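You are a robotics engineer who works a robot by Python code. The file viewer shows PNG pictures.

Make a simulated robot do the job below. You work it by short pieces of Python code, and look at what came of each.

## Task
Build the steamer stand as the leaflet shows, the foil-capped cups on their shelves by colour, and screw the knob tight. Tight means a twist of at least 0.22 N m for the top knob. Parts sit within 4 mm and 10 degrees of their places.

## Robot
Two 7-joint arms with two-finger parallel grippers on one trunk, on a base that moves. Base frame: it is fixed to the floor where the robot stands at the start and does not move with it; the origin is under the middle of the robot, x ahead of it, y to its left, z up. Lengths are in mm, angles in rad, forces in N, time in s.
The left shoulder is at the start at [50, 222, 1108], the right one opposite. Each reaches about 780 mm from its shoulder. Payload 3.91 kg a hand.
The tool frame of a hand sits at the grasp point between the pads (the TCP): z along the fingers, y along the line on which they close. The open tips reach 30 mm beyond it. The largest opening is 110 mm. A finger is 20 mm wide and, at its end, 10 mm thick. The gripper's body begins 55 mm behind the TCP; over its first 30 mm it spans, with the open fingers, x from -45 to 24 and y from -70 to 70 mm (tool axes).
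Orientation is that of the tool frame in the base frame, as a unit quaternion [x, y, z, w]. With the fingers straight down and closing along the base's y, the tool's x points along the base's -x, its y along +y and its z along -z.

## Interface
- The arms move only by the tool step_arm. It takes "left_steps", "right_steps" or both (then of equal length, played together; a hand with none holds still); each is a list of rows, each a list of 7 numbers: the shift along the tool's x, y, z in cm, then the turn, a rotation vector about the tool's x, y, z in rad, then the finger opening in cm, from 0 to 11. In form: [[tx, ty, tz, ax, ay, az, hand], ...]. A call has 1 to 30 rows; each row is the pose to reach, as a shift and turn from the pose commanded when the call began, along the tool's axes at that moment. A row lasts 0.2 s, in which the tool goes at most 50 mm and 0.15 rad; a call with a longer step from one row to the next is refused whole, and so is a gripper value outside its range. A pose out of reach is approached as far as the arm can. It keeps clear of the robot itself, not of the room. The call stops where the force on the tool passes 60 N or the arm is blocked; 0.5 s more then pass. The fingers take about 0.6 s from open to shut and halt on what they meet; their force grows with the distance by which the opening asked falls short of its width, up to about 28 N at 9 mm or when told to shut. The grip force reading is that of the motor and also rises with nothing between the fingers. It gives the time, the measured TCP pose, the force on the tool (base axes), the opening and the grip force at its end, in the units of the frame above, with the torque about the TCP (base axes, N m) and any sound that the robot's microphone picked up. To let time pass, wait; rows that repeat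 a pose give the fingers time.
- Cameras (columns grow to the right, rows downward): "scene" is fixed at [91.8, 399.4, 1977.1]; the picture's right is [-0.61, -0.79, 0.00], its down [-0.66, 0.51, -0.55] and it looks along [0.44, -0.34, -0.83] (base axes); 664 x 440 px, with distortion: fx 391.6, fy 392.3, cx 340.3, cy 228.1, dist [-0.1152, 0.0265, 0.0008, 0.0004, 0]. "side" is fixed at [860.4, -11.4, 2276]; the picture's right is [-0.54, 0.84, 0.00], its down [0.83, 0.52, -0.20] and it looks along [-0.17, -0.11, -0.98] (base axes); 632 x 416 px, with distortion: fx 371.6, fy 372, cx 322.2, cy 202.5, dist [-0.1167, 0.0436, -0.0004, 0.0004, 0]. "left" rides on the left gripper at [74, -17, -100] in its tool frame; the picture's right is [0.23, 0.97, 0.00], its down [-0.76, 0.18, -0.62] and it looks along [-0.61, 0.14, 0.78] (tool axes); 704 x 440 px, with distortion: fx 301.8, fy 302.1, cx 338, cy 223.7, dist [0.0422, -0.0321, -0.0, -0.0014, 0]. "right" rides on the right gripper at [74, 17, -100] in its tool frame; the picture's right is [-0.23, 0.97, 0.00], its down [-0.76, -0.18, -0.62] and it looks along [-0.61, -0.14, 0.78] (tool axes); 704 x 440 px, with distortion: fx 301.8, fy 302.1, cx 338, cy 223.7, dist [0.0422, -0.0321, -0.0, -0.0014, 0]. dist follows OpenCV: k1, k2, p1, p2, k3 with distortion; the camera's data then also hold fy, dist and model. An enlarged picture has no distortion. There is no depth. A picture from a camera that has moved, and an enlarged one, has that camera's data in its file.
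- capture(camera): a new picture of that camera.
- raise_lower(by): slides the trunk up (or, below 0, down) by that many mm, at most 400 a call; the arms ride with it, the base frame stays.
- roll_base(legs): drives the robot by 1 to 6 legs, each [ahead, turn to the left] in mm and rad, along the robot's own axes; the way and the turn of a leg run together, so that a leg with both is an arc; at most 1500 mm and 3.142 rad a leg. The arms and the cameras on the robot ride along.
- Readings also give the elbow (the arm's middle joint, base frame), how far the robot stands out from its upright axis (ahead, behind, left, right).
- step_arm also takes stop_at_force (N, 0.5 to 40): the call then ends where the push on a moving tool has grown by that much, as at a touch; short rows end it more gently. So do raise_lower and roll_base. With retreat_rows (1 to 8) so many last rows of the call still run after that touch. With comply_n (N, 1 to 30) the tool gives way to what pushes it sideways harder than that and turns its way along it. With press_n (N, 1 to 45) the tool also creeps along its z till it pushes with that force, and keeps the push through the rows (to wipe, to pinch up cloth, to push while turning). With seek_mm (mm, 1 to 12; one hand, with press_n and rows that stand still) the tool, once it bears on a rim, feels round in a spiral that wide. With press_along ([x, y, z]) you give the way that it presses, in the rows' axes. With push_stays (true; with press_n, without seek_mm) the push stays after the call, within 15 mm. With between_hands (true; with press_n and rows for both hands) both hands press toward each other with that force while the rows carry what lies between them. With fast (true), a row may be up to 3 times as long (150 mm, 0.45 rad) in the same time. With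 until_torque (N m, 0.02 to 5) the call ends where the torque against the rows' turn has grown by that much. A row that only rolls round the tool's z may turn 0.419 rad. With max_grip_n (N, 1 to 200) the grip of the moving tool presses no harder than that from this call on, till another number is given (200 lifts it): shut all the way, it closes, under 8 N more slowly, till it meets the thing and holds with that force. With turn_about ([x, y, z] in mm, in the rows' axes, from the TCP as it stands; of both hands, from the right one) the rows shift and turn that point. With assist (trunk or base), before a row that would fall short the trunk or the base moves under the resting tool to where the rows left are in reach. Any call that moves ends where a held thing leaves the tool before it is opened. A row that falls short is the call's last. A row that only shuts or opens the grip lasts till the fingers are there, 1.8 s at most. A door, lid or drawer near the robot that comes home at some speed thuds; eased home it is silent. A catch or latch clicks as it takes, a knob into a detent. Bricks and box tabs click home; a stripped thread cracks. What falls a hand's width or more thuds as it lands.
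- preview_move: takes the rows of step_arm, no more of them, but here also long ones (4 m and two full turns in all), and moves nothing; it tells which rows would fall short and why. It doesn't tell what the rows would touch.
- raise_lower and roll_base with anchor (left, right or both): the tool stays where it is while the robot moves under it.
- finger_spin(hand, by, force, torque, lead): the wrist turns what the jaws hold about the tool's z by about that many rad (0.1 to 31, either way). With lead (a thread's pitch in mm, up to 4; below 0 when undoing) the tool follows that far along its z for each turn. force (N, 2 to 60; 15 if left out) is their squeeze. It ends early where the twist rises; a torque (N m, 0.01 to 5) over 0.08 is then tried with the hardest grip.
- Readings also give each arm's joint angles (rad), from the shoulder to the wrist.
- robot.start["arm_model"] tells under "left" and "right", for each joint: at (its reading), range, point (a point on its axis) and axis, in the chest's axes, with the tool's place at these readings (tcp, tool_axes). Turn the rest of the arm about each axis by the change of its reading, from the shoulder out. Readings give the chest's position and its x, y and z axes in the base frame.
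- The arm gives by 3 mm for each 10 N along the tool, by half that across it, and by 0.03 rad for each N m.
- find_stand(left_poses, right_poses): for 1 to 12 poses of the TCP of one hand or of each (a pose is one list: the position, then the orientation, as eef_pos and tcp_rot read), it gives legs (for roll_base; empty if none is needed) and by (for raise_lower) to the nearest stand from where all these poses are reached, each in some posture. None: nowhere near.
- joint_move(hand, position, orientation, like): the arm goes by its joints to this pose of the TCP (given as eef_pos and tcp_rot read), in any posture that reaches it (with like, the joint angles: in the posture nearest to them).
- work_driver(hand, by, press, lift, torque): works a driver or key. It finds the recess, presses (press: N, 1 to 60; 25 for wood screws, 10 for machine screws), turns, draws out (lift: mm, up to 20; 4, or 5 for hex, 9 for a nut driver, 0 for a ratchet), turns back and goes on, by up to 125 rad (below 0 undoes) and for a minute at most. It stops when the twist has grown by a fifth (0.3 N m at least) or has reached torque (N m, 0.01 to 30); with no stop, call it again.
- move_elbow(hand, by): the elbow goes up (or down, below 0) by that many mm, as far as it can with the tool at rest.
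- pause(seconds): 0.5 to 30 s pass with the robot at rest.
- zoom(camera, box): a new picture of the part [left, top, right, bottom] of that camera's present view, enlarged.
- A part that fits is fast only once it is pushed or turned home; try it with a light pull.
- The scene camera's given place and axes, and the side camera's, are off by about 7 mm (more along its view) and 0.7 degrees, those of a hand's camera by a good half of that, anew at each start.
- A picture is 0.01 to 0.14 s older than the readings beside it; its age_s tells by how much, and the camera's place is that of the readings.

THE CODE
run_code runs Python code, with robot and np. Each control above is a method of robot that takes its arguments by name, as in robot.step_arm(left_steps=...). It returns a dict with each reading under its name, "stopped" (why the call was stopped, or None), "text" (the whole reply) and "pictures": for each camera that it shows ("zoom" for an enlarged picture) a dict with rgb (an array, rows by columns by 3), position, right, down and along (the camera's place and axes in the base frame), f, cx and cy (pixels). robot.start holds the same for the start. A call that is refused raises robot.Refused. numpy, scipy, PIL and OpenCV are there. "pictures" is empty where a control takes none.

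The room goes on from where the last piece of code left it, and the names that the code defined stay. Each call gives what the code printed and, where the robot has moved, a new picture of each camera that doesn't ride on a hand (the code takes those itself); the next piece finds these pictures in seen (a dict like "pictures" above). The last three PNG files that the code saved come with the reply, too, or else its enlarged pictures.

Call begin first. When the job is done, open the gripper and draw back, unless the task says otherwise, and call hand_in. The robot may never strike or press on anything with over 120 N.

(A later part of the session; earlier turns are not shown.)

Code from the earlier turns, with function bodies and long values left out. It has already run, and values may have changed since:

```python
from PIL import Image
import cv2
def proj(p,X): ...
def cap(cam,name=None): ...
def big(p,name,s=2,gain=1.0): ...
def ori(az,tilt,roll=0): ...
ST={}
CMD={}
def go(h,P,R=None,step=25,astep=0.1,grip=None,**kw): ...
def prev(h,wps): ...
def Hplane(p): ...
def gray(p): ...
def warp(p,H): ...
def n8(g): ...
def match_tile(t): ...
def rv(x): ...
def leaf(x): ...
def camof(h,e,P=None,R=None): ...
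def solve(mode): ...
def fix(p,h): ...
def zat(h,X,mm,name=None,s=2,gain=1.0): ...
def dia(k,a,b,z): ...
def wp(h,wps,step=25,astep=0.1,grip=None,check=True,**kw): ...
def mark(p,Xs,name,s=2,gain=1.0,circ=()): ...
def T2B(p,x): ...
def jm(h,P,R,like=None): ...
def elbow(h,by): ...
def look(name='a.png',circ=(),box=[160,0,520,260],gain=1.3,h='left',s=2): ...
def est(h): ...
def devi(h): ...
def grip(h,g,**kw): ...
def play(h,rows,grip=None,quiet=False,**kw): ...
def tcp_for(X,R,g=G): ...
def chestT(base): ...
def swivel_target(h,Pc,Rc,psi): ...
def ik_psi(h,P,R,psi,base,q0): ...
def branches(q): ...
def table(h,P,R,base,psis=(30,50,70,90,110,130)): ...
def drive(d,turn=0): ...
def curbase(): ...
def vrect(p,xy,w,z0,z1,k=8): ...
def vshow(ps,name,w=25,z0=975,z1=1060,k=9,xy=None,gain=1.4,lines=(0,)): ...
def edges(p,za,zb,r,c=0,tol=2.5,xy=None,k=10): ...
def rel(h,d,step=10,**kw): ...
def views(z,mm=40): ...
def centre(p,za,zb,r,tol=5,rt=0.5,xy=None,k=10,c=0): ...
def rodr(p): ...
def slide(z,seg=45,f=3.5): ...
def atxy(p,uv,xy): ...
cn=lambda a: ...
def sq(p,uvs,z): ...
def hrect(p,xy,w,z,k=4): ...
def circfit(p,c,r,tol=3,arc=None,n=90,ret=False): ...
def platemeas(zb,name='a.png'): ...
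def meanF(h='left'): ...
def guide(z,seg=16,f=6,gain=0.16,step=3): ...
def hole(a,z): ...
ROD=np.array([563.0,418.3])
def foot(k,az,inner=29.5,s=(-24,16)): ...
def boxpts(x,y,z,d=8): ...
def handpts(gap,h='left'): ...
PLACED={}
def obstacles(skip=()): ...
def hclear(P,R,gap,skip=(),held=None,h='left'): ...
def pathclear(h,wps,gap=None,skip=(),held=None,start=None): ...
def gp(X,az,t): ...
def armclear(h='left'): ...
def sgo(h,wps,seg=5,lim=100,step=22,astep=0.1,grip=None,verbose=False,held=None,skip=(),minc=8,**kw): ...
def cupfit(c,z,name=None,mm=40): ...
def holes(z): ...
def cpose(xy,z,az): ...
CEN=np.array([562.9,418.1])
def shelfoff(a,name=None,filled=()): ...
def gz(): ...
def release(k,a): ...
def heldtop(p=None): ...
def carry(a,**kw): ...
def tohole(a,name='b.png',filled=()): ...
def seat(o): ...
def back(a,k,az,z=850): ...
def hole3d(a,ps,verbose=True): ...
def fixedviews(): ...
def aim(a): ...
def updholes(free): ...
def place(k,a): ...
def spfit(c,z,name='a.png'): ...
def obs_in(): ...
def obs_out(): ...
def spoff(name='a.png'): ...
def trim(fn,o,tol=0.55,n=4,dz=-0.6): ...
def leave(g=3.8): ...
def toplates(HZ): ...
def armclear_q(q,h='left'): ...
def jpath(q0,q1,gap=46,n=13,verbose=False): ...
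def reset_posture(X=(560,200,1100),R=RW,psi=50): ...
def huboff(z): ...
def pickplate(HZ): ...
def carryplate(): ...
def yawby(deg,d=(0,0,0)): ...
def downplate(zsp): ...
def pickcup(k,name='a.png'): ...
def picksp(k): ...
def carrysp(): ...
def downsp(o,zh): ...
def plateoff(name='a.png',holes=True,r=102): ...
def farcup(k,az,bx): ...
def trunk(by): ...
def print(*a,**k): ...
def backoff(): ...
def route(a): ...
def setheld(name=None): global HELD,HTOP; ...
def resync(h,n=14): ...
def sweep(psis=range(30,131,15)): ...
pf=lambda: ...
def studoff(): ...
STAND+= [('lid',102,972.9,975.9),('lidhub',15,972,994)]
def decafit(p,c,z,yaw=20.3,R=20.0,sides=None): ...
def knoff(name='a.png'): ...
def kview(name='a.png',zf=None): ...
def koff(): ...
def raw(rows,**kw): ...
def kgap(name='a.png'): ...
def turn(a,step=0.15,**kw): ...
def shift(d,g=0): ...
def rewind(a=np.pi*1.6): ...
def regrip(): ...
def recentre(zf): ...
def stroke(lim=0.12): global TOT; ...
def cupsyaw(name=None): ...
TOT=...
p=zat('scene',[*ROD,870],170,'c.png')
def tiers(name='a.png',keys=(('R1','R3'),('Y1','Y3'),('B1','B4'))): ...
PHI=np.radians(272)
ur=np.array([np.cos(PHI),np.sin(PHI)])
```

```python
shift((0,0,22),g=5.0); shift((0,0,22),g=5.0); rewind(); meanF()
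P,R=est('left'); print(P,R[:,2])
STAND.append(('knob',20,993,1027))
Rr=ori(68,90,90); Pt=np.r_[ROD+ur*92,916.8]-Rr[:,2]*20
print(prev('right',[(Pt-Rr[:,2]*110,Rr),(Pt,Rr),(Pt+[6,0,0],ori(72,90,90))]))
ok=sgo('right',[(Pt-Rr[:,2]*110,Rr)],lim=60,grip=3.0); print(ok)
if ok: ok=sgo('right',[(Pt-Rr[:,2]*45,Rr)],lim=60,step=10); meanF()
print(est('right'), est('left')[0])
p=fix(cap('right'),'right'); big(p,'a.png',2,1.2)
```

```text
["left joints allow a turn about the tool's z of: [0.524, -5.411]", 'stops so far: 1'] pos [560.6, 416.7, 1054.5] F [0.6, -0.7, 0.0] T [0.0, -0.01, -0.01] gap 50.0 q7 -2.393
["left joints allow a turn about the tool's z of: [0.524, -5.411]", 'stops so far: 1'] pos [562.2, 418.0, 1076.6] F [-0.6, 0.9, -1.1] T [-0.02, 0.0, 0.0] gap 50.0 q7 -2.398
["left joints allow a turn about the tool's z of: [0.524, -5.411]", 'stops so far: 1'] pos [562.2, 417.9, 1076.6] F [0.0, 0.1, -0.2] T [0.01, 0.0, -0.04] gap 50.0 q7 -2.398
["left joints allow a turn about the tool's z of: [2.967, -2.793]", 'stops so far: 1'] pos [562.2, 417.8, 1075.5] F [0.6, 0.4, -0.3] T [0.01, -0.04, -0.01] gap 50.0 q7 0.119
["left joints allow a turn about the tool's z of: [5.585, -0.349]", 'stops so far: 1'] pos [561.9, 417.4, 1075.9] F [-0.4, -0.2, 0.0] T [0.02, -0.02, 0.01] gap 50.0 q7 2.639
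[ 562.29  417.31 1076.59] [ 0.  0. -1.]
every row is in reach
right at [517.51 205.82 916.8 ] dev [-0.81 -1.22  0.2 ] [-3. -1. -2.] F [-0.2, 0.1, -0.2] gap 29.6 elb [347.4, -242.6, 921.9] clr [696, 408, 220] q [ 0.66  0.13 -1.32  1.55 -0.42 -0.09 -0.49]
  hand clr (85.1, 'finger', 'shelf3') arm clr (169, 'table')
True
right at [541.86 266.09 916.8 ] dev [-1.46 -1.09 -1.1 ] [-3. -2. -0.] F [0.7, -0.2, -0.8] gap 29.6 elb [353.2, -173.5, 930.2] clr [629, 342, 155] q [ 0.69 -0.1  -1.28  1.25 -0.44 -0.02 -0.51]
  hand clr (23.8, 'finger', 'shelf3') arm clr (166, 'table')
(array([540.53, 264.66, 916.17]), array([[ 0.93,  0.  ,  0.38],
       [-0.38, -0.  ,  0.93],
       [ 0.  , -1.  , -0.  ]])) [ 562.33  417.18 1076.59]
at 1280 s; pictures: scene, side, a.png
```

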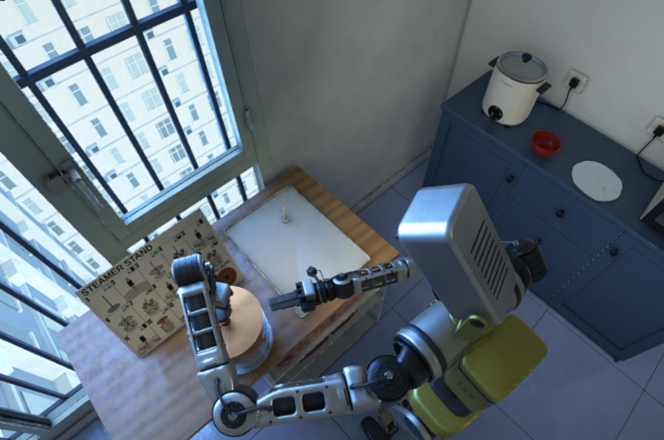

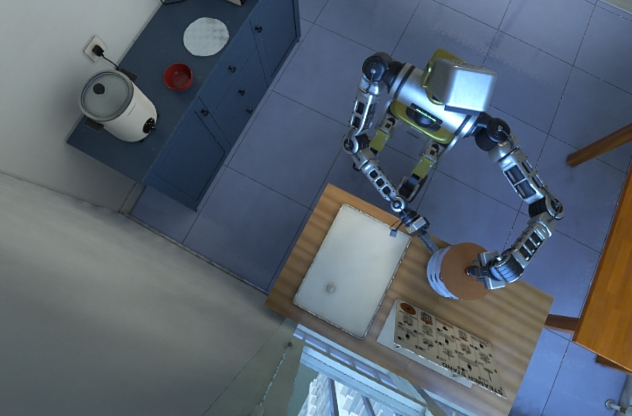

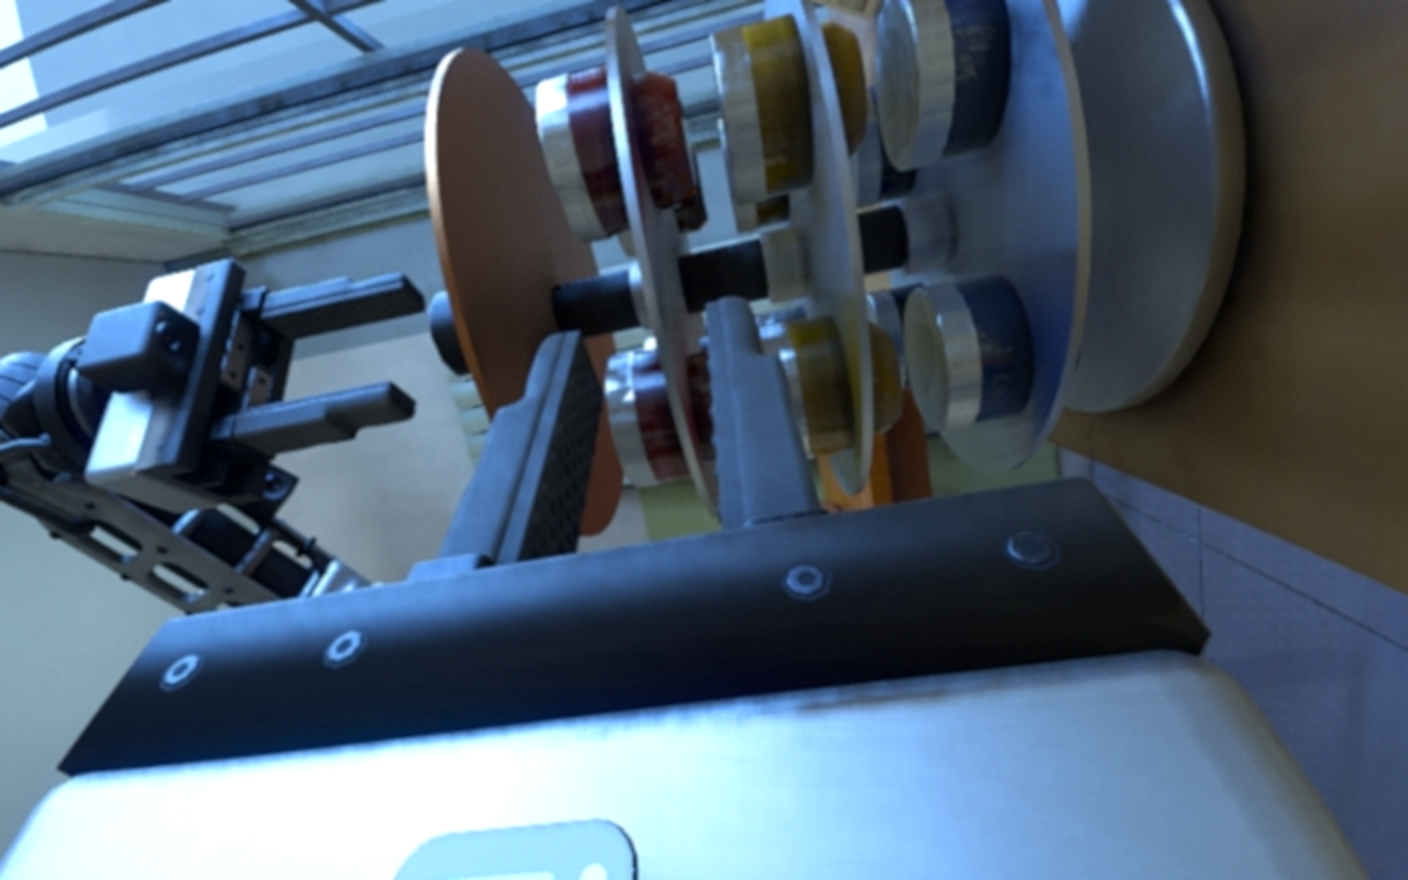

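```python
Rr=ori(76,90,90); Pt=np.r_[ROD+ur*92,916.8]-Rr[:,2]*20
print(prev('right',[(Pt-Rr[:,2]*45,Rr),(Pt,Rr),(Pt+[6,0,0],ori(80,90,90))]))
ok=sgo('right',[(Pt-Rr[:,2]*45,Rr)],lim=60,step=10,astep=0.04); meanF()
RH=np.mean([np.linalg.norm(v[:2]-CEN) for v in PLACED.values()]); print(RH)
def yaws(name='a.png',tiersz=(918.9,861.7,804.5),angs=(230,320)):
    rows=[]
    for zt in tiersz:
        ims=[];L=[];Y=[]
        for an in angs:
            c=CEN+RH*np.array([np.cos(np.radians(an)),np.sin(np.radians(an))]); p=zat('right',np.r_[c,zt+14],48)
            a=centre(p,zt+18,zt+22,26.0,tol=5,rt=0.7,xy=c); im,e=vrect(p,c,36,zt-8,zt+36,6); im=np.clip(im*1.3,0,255).astype('uint8').copy()
            for s in(-1,1): cv2.line(im,(int((36+a[0]+s*a[1]/2)*6),6*12),(int((36+a[0]+s*a[1]/2)*6),6*22),(0,255,0),1)
            ims.append(im); r_=c-CEN; L.append(np.array([-r_[1],r_[0]])@a[2]); Y.append(a[:2])
        p=zat('right',np.r_[CEN,zt+10],48); a=centre(p,zt+4,zt+14,15.0,tol=4,rt=0.5,xy=CEN); im,e=vrect(p,CEN,22,zt-8,zt+36,6); im=np.clip(im*1.3,0,255).astype('uint8').copy()
        for s in(-1,1): cv2.line(im,(int((22+a[0]+s*a[1]/2)*6),6*22),(int((22+a[0]+s*a[1]/2)*6),6*32),(0,255,0),1)
        rows.append(np.hstack([ims[0],im,ims[1]])); L=np.array(L); y=np.array([v[0] for v in Y])-a[0]
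        print(zt,'cups',Y,'hub',a[:2],'lever',L.round(),'yaw err',np.degrees(y/L).round(1),round(np.degrees(y@L/(L@L)),1))
    Image.fromarray(np.vstack(rows)).save(name)
yaws()
def rimz(name='b.png'):
    c=CEN+102*ur; p=zat('right',np.r_[c,917],25); im,e=vrect(p,c,14,900,934,20); Image.fromarray(np.clip(im*1.2,0,255).astype('uint8')).save(name); print('tcp',p['P'],'cam',p['position'])
rimz()
```

```text
every row is in reach
right at [550.49 263.29 916.8 ] dev [ 0.21 -1.29  1.1 ] [-0. -3.  3.] F [-0.3, -0.3, 0.0] gap 29.6 elb [380.6, -181.9, 952.1] clr [626, 346, 157] q [ 0.81 -0.09 -1.34  1.15 -0.38  0.18 -0.44]
  hand clr (24.4, 'finger', 'shelf3') arm clr (169, 'table')
66.02956428535536
918.9 cups [(-3.3, 53.2), (-1.4, 53.0)] hub (-1.15, 29.1) lever [34. 39.] yaw err [-3.6 -0.4] -1.8
861.7 cups [(-3.2, 52.4), (-1.0, 53.4)] hub (-0.6, 29.8) lever [34. 39.] yaw err [-4.3 -0.6] -2.3
804.5 cups [(0.8, 51.4), (-5.0, 50.6)] hub (-0.4, 29.6) lever [34. 39.] yaw err [ 2.  -6.8] -2.9
tcp [550.43 262.15 918.32] cam [596.   144.65 894.6 ]
at 1282 s; pictures: scene, side, a.png, b.png
```

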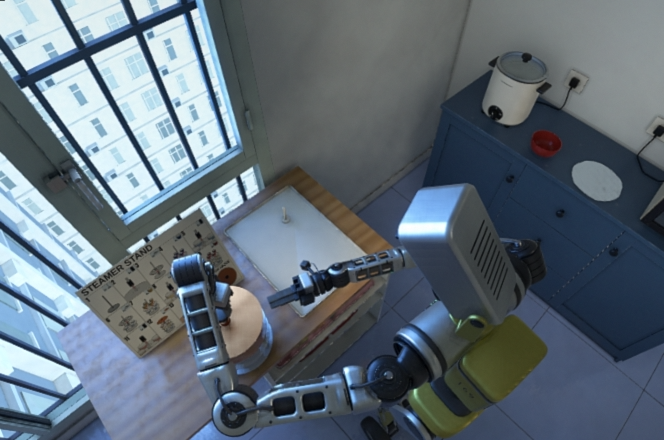

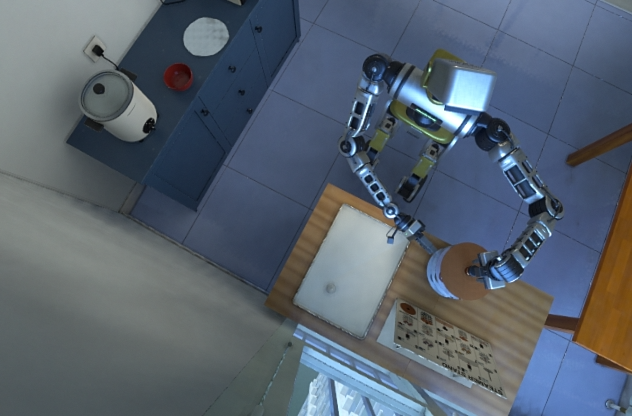

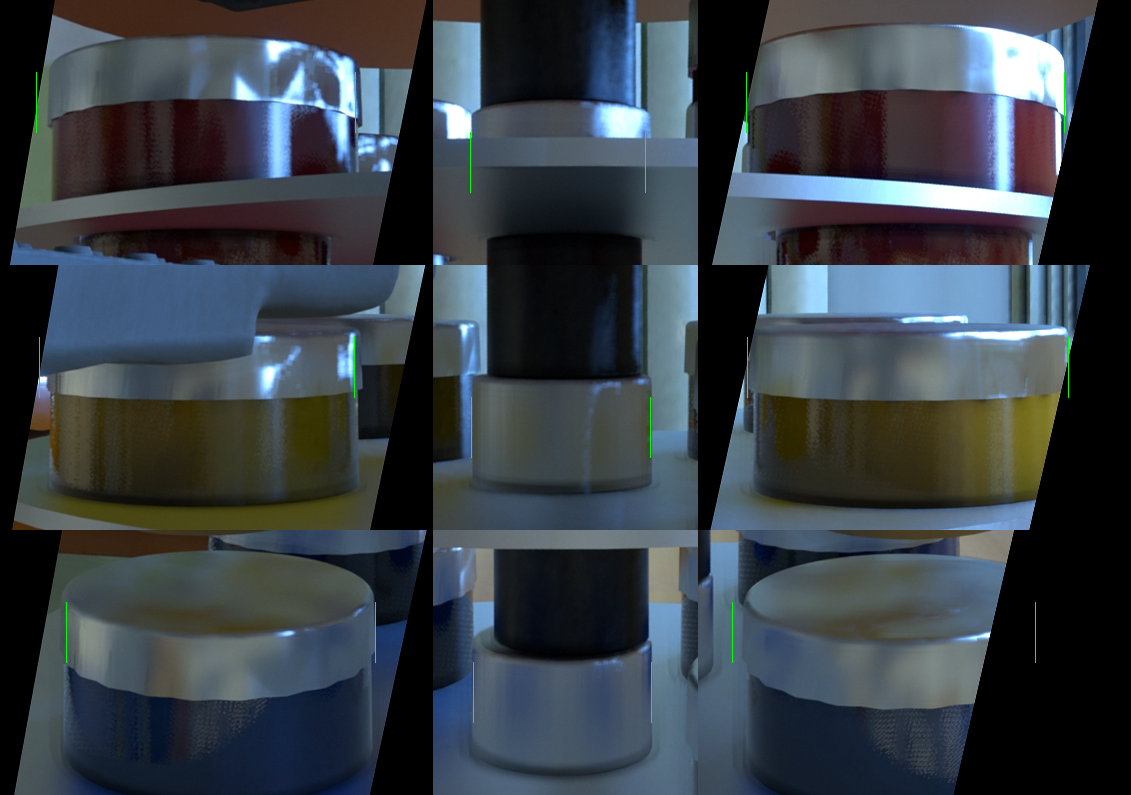

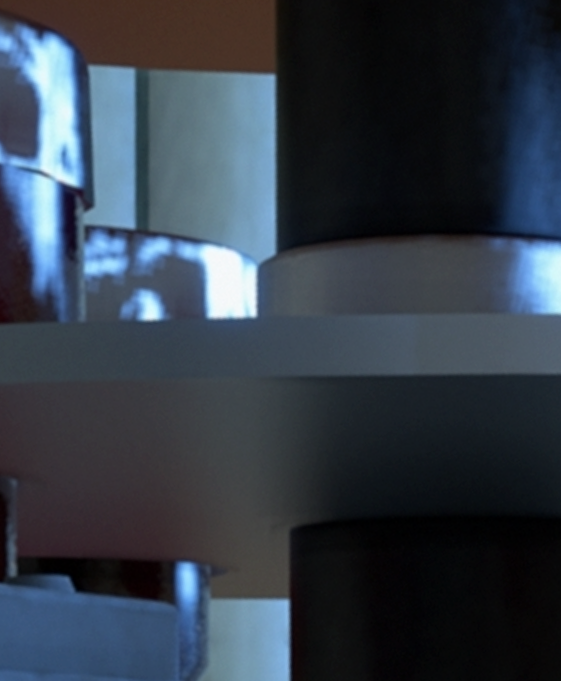

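```python
ok=go('right',Pt+[0,0,-1.3],Rr,step=4,stop_at_force=4); grip('right',1.4); print(meanF('right'))
def rimz2(name='b.png'):
    P,R=est('right'); c=(P+R[:,2]*20+R[:,0]*10)[:2]; c=CEN+102*(c-CEN)/np.linalg.norm(c-CEN)
    p=zat('right',np.r_[c,917],30); im,e=vrect(p,c,22,900,934,20); im=np.clip(im*1.2,0,255).astype('uint8').copy()
    zt=p['P'][2]+p['R'][2,2]*20
    cv2.line(im,(0,int((934-zt)*20)),(880,int((934-zt)*20)),(0,255,0),1); Image.fromarray(im).save(name); print('tcp',p['P'],zt,'cam',p['position'])
rimz2()
p=fix(cap('right'),'right'); big(p,'a.png',2,1.2)
```

```text
right at [561.37 306.95 915.5 ] dev [ 0.53  0.25 -1.7 ] [-2. -3.  3.] F [0.2, 0.7, -0.4] gap 29.6 elb [372.6, -125.0, 966.4] clr [575, 301, 113] q [ 0.82 -0.29 -1.28  0.87 -0.39  0.27 -0.49]
gap 13.7 gf 0.1 F [0.1, -0.8, -0.2] T [-0.04, -0.02, -0.02]
[ 0.02 -0.19 -0.17]
tcp [561.41 306.49 914.65] 914.6585303843265 cam [607.  189.  890.9]
at 1286 s; pictures: scene, side, b.png, a.png
```

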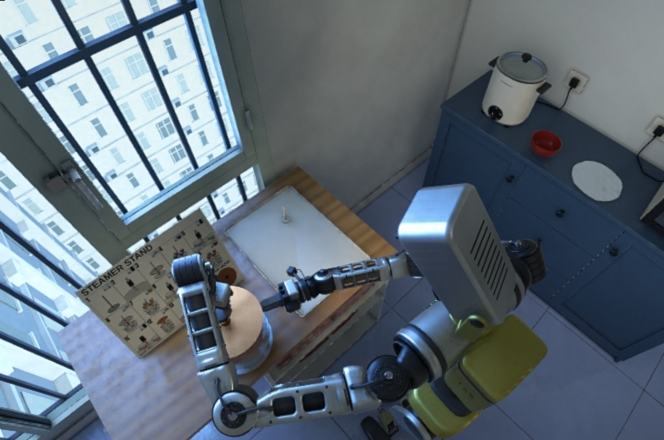

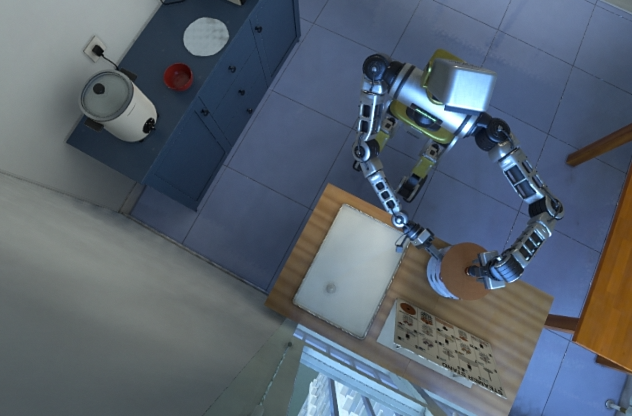

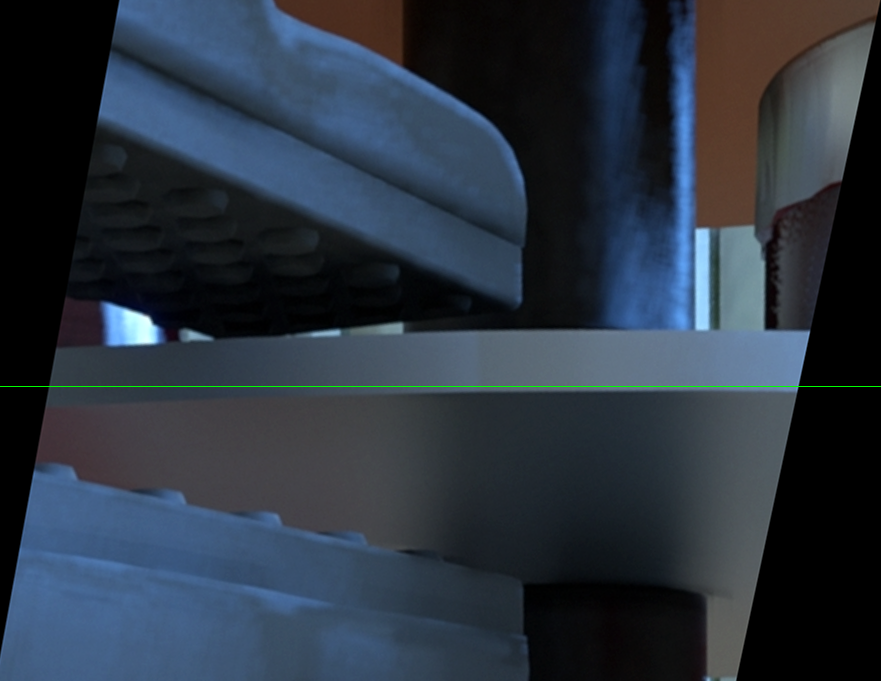

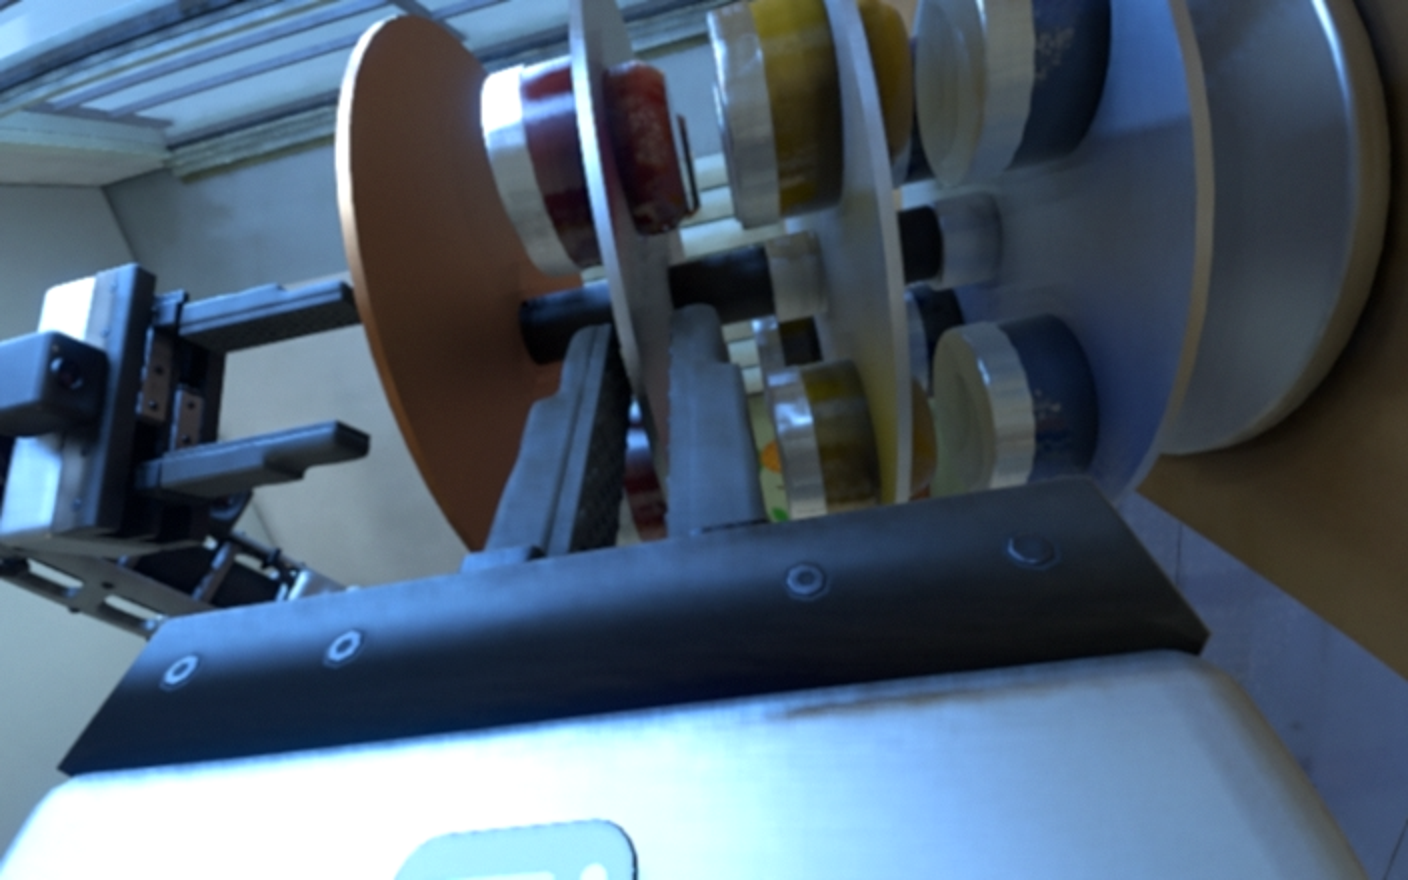

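```python
rel('right',(0,0,0.9),quiet=True); meanF(); rimz2()
def sidecups(name='a.png'):
    p=zat('side',[613,375,875],40); out=[]
    for k,dz in (('R3',-0.7),('Y3',-0.5),('B4',-0.3)):
        c=PLACED[k]; f=circfit(p,c+[0,0,dz+1],24.0,tol=4,arc=(-90,-20),n=60); out.append((k,(f[0]-c[:2]).round(2),f[1],f[2]))
    big(p,name,2,1.5); return p,out
S0,o0=sidecups(); print(o0)
```

```text
tcp [558.87 307.41 916.64] 916.6421253522525 cam [604.56 189.95 892.95]
[('R3', array([-0.12, -4.73]), np.float64(24.02), 60), ('Y3', array([ 0.64, -4.05]), np.float64(24.15), 60), ('B4', array([-0.78, -3.04]), np.float64(24.18), 60)]
at 1287 s; pictures: scene, side, b.png, a.png
```

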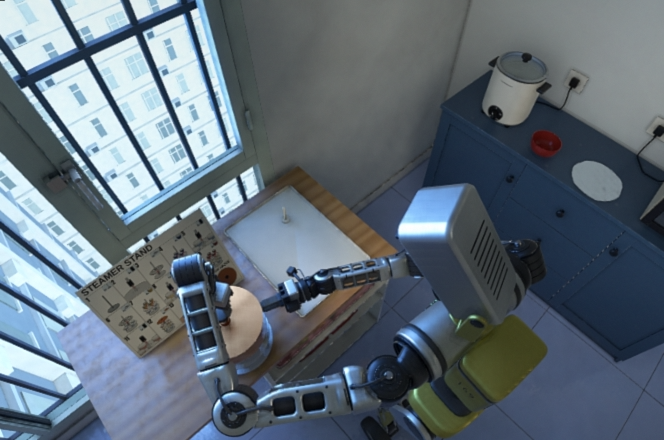

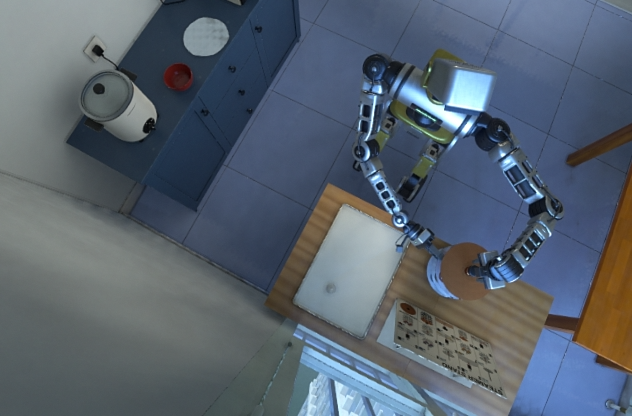

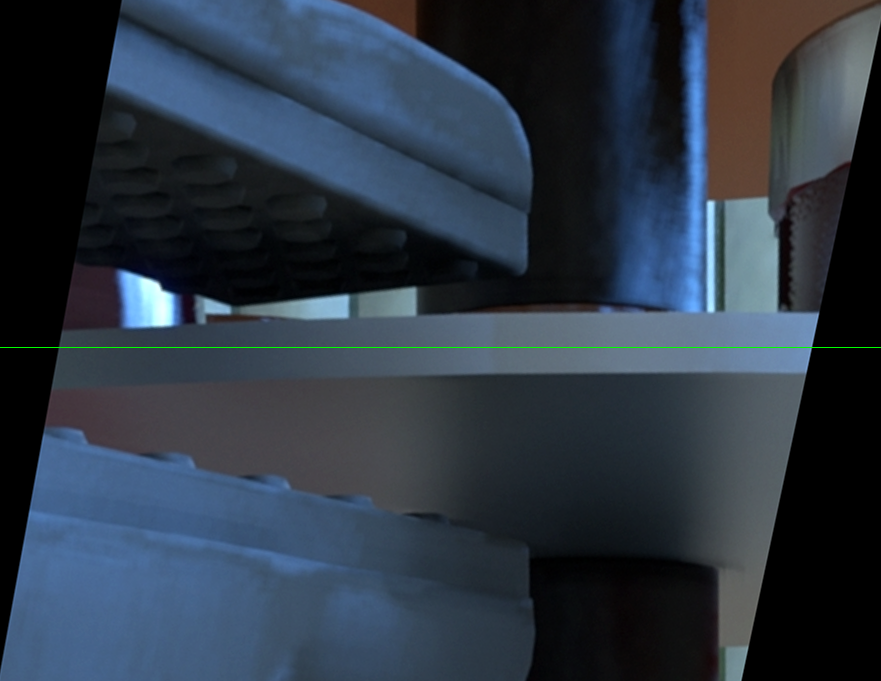

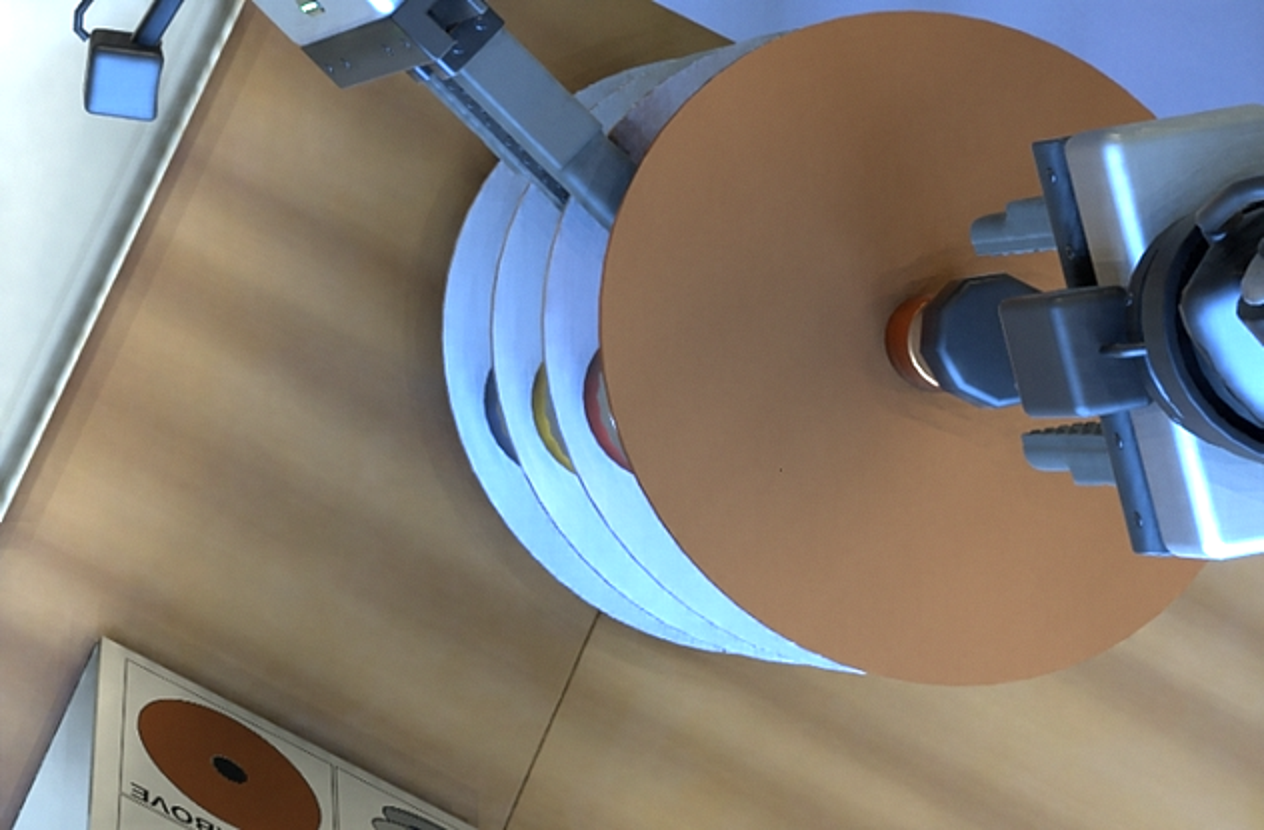

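```python
tg=np.array([np.cos(np.radians(50)),np.sin(np.radians(50))]); rd=np.array([tg[1],-tg[0]])
def sidecups(name='a.png',r=25.3):
    p=zat('side',[613,375,875],40); out=[]; cs=[]
    for k,dz in (('R3',-0.7),('Y3',-0.5),('B4',-0.3)):
        c=np.r_[CEN+RH*rd,PLACED[k][2]+dz]; f=circfit(p,c,r,tol=4,arc=(-100,-15),n=60); d=f[0]-c[:2]
        out.append((k,'tan %.2f rad %.2f r %.2f n %d'%(d@tg,d@rd,f[1],f[2]))); cs.append(((*f[0],c[2]),f[1]))
    im=mark(p,[],None,s=6,gain=1.5,circ=cs); u=(proj(p,[613,375,865])[0]*6).astype(int)
    Image.fromarray(im[u[1]-300:u[1]+300,u[0]-550:u[0]+250]).save(name); print(out); return p
S0=sidecups()
```

```text
[('R3', 'tan -3.94 rad 1.26 r 25.34 n 60'), ('Y3', 'tan -2.20 rad 1.06 r 25.48 n 60'), ('B4', 'tan -2.59 rad -0.21 r 25.42 n 59')]
at 1287 s; pictures: a.png
```

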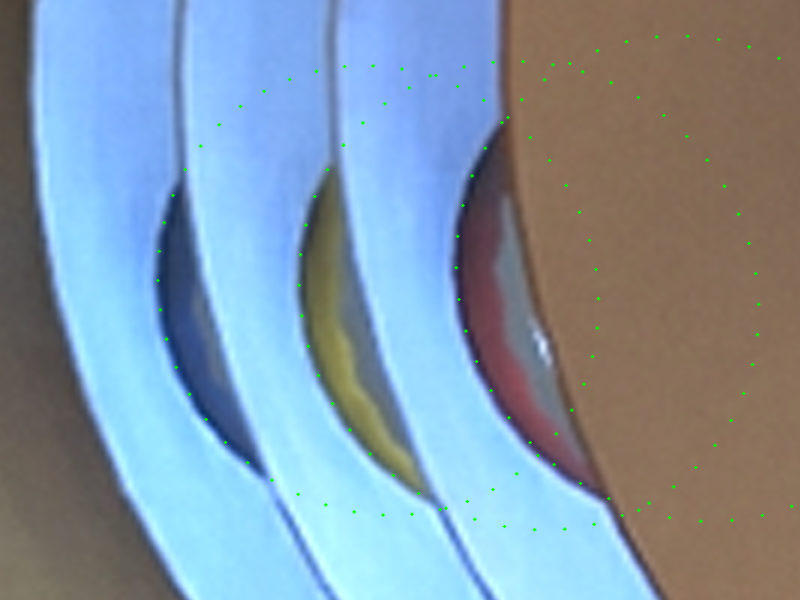

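```python
grip('right',0,max_grip_n=200); Fm=meanF('right'); print(Fm,ST['right_wrist_torque'])
if abs(Fm[2])>2: rel('right',(0,0,np.clip(Fm[2]*.15,-1,1)),quiet=True); Fm=meanF('right'); print(Fm)
def rturn(deg,**kw):
    P,R=CMD['right']; Rz=rv([0,0,np.radians(deg)]); c=np.r_[CEN,P[2]]
    ok=go('right',c+Rz@(P-c),Rz@R,step=0.5,quiet=True,**kw); Fm=meanF('right'); T=np.array(ST['right_wrist_torque']); Pm=est('right')[0]
    print(ok,'F',Fm,'T',T,'about rod',round(np.cross(np.r_[Pm[:2]-CEN,0]/1000,Fm)[2]+T[2],2),Pm); return ok
sidecups()
rturn(1.2,stop_at_force=8); sidecups()
```

```text
gap 2.8 gf 27.8 F [-0.5, 0.8, 0.9] T [0.06, 0.03, -0.01]
[-0.25  0.04  1.05] [0.05, -0.01, 0.01]
[('R3', 'tan -3.94 rad 1.31 r 25.33 n 60'), ('Y3', 'tan -2.17 rad 1.13 r 25.45 n 60'), ('B4', 'tan -2.65 rad -0.28 r 25.47 n 59')]
True F [-2.41  0.51 -0.17] T [ 0.   -0.03  0.27] about rod -0.0 [561.88 306.22 916.51]
[('R3', 'tan -2.22 rad 1.59 r 25.40 n 60'), ('Y3', 'tan -1.16 rad 1.34 r 25.45 n 59'), ('B4', 'tan -2.08 rad -0.18 r 25.45 n 59')]
at 1289 s; pictures: scene, side, a.png
```

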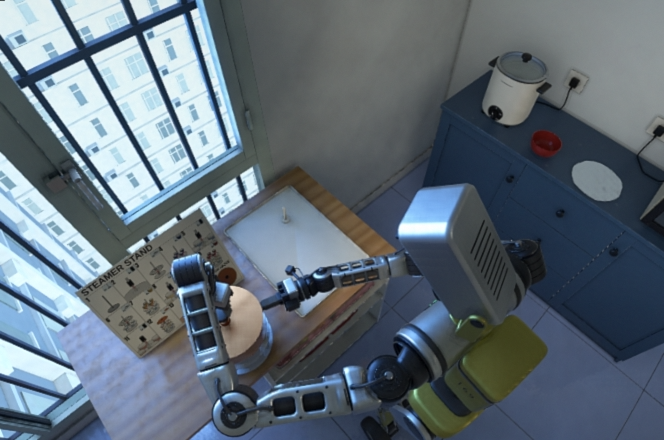

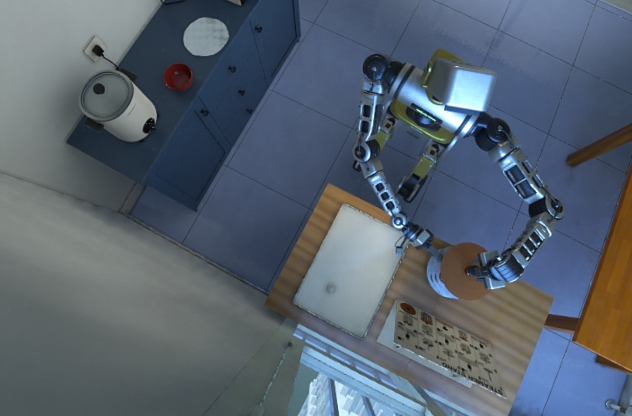

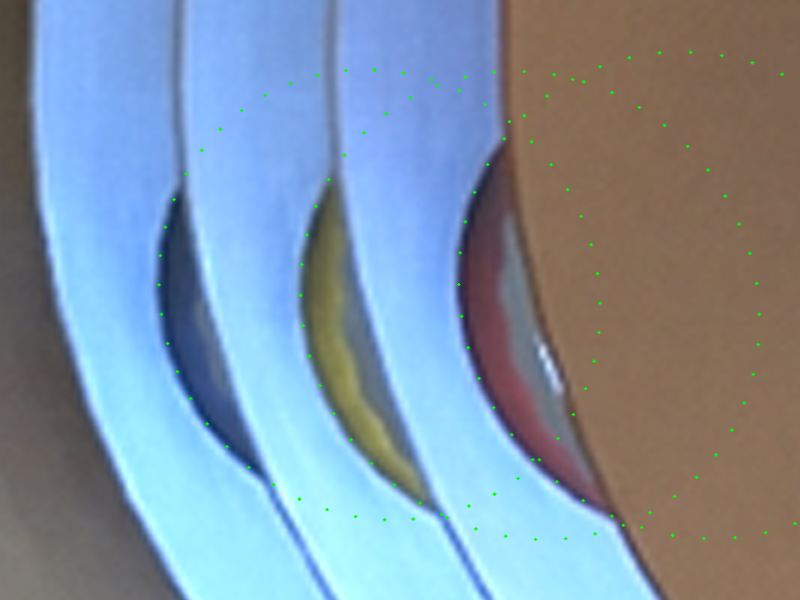

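```python
rturn(1.4,stop_at_force=8); sidecups()
Fm=meanF('right')
shift((0,0,-20),g=5.0); d,dy=recentre(992.6); print(est('left')[0])
```

```text
True F [-1.64  1.48  0.12] T [-0.01 -0.01  0.22] about rod 0.04 [564.86 307.15 916.78]
[('R3', 'tan -0.55 rad 1.80 r 25.40 n 58'), ('Y3', 'tan -0.08 rad 1.44 r 25.43 n 57'), ('B4', 'tan -1.71 rad -0.15 r 25.47 n 57')]
["left joints allow a turn about the tool's z of: [5.585, -0.349]", 'stops so far: 1'] pos [561.5, 417.4, 1056.0] F [0.3, -0.6, -1.7] T [0.0, -0.02, 0.01] gap 50.0 q7 2.639
knob-tcp [-0.62  0.6 ] dyaw 1.7451623082575622 (50, np.float64(0.05593446718114149))
[ 562.9   417.52 1056.52]
at 1293 s; pictures: scene, side, a.png, b.png
```

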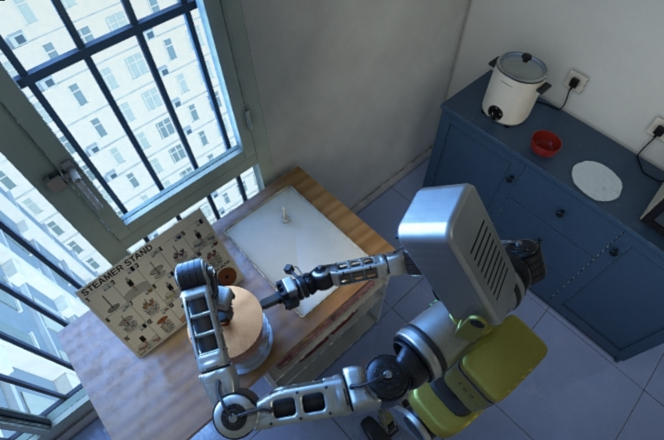

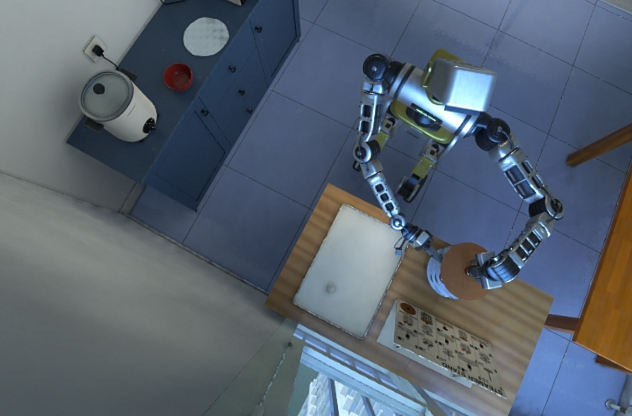

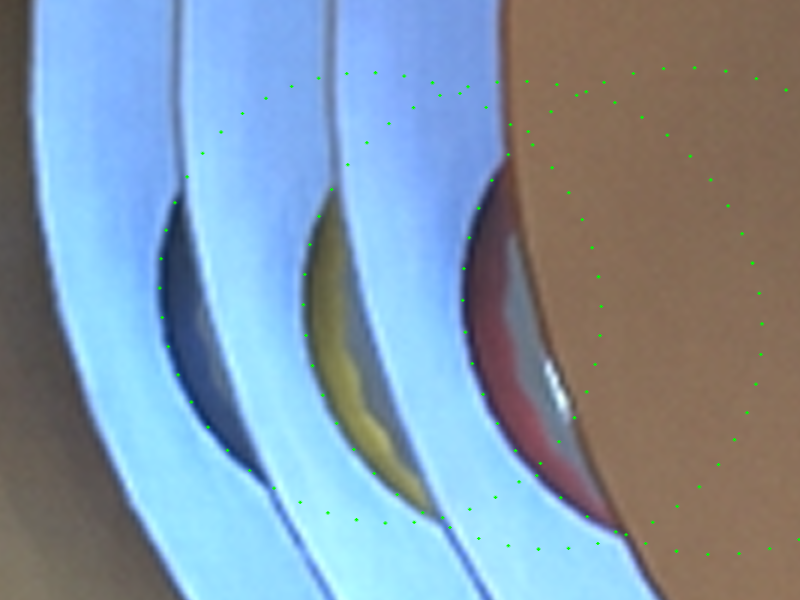

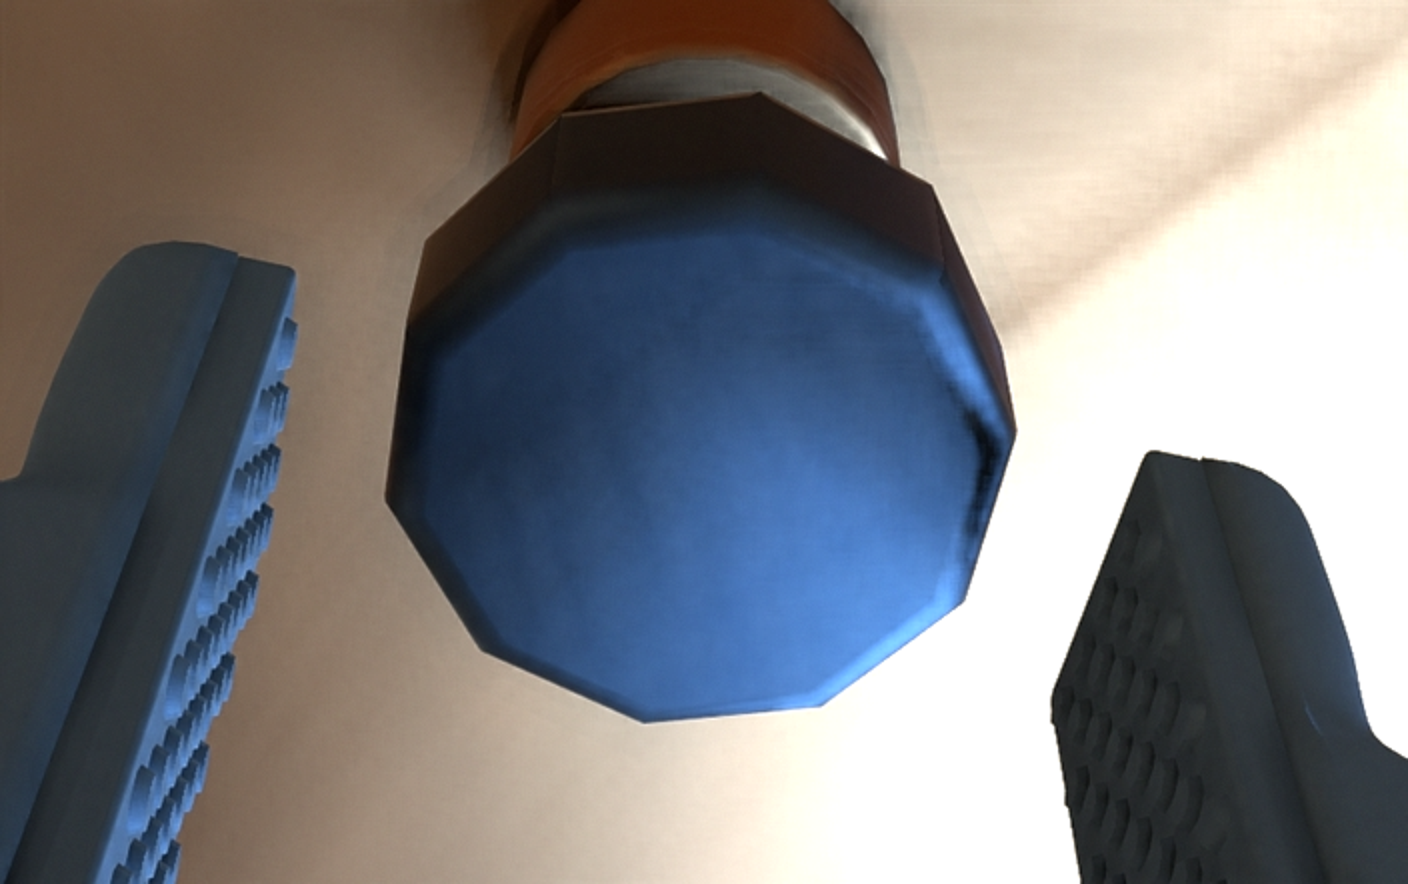

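```python
P,R=est('left'); t=R.T@np.array([-0.3,0.3,-21])/10
raw([[*(t*(i+1)/5),0,0,-0.03*(i+1)/5,5.0] for i in range(5)],stop_at_force=4); d,dy=recentre(992.6)
if np.linalg.norm(d)>0.5: shift((*(d*.6),0),g=5.0); recentre(992.6)
regrip()
def tz(n=5):
    v=[]
    for i in range(n): meanF(); v.append(ST['left_wrist_torque'][2])
    return round(float(np.mean(v)),3)
for k in range(3):
    q0=ST['left_joint angles'][6]; r=turn(0.6,step=0.06,press_n=3,until_torque=0.34 if k==0 else 0.2); TOT+=q0-ST['left_joint angles'][6]
    t1=r['left_wrist_torque'][2]; t2=tz(3)
    print('total',round(TOT,2),'twist',t1,t2,'right',ST['right_mean force'],ST['right_wrist_torque']); sidecups()
    if r['stopped'] or t2>0.29: break
```

```text
["left joints allow a turn about the tool's z of: [5.585, -0.349]", 'stops so far: 1'] pos [561.9, 418.6, 1036.1] F [-0.1, -0.4, -0.9] T [-0.01, -0.03, 0.0] gap 50.0 q7 2.665
knob-tcp [-0.14  0.04] dyaw 0.36686658430974717 (50, np.float64(0.09706202552175903))
["left joints allow a turn about the tool's z of: [5.585, -0.349]", 'stops so far: 1'] pos [561.6, 418.6, 1036.2] F [0.7, -0.5, 0.8] T [-0.01, 0.0, 0.02] gap 38.2 q7 2.665
after grip [-0.04 -0.07  0.6 ] [-0.01, 0.0, -0.02] 38.2
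["left joints allow a turn about the tool's z of: [5.061, -0.873]", 'stops so far: 1'] pos [561.6, 418.7, 1036.1] F [0.5, -0.9, 2.9] T [0.0, 0.05, 0.27] gap 38.2 q7 2.077
total 25.85 twist 0.27 0.117 right [-1.37, 2.08, 0.34] [-0.02, 0.01, 0.17]
[('R3', 'tan -0.56 rad 2.01 r 25.41 n 58'), ('Y3', 'tan -0.18 rad 1.55 r 25.45 n 57'), ('B4', 'tan -1.80 rad -0.12 r 25.48 n 57')]
["left joints allow a turn about the tool's z of: [4.887, -1.047]", 'stops so far: 1', 'stopped in row 3 (left hand): the torque grew by the amount asked; the commanded pose is now the measured one'] pos [561.6, 418.8, 1036.0] F [0.8, -0.4, 0.0] T [-0.03, -0.02, -0.03] gap 38.2 q7 1.923
total 26.0 twist -0.03 -0.053 right [0.31, 0.09, -0.25] [0.01, 0.02, -0.01]
[('R3', 'tan -0.58 rad 2.05 r 25.40 n 58'), ('Y3', 'tan -0.21 rad 1.57 r 25.43 n 57'), ('B4', 'tan -1.80 rad -0.12 r 25.47 n 57')]
at 1303 s; pictures: scene, side, b.png, a.png
```

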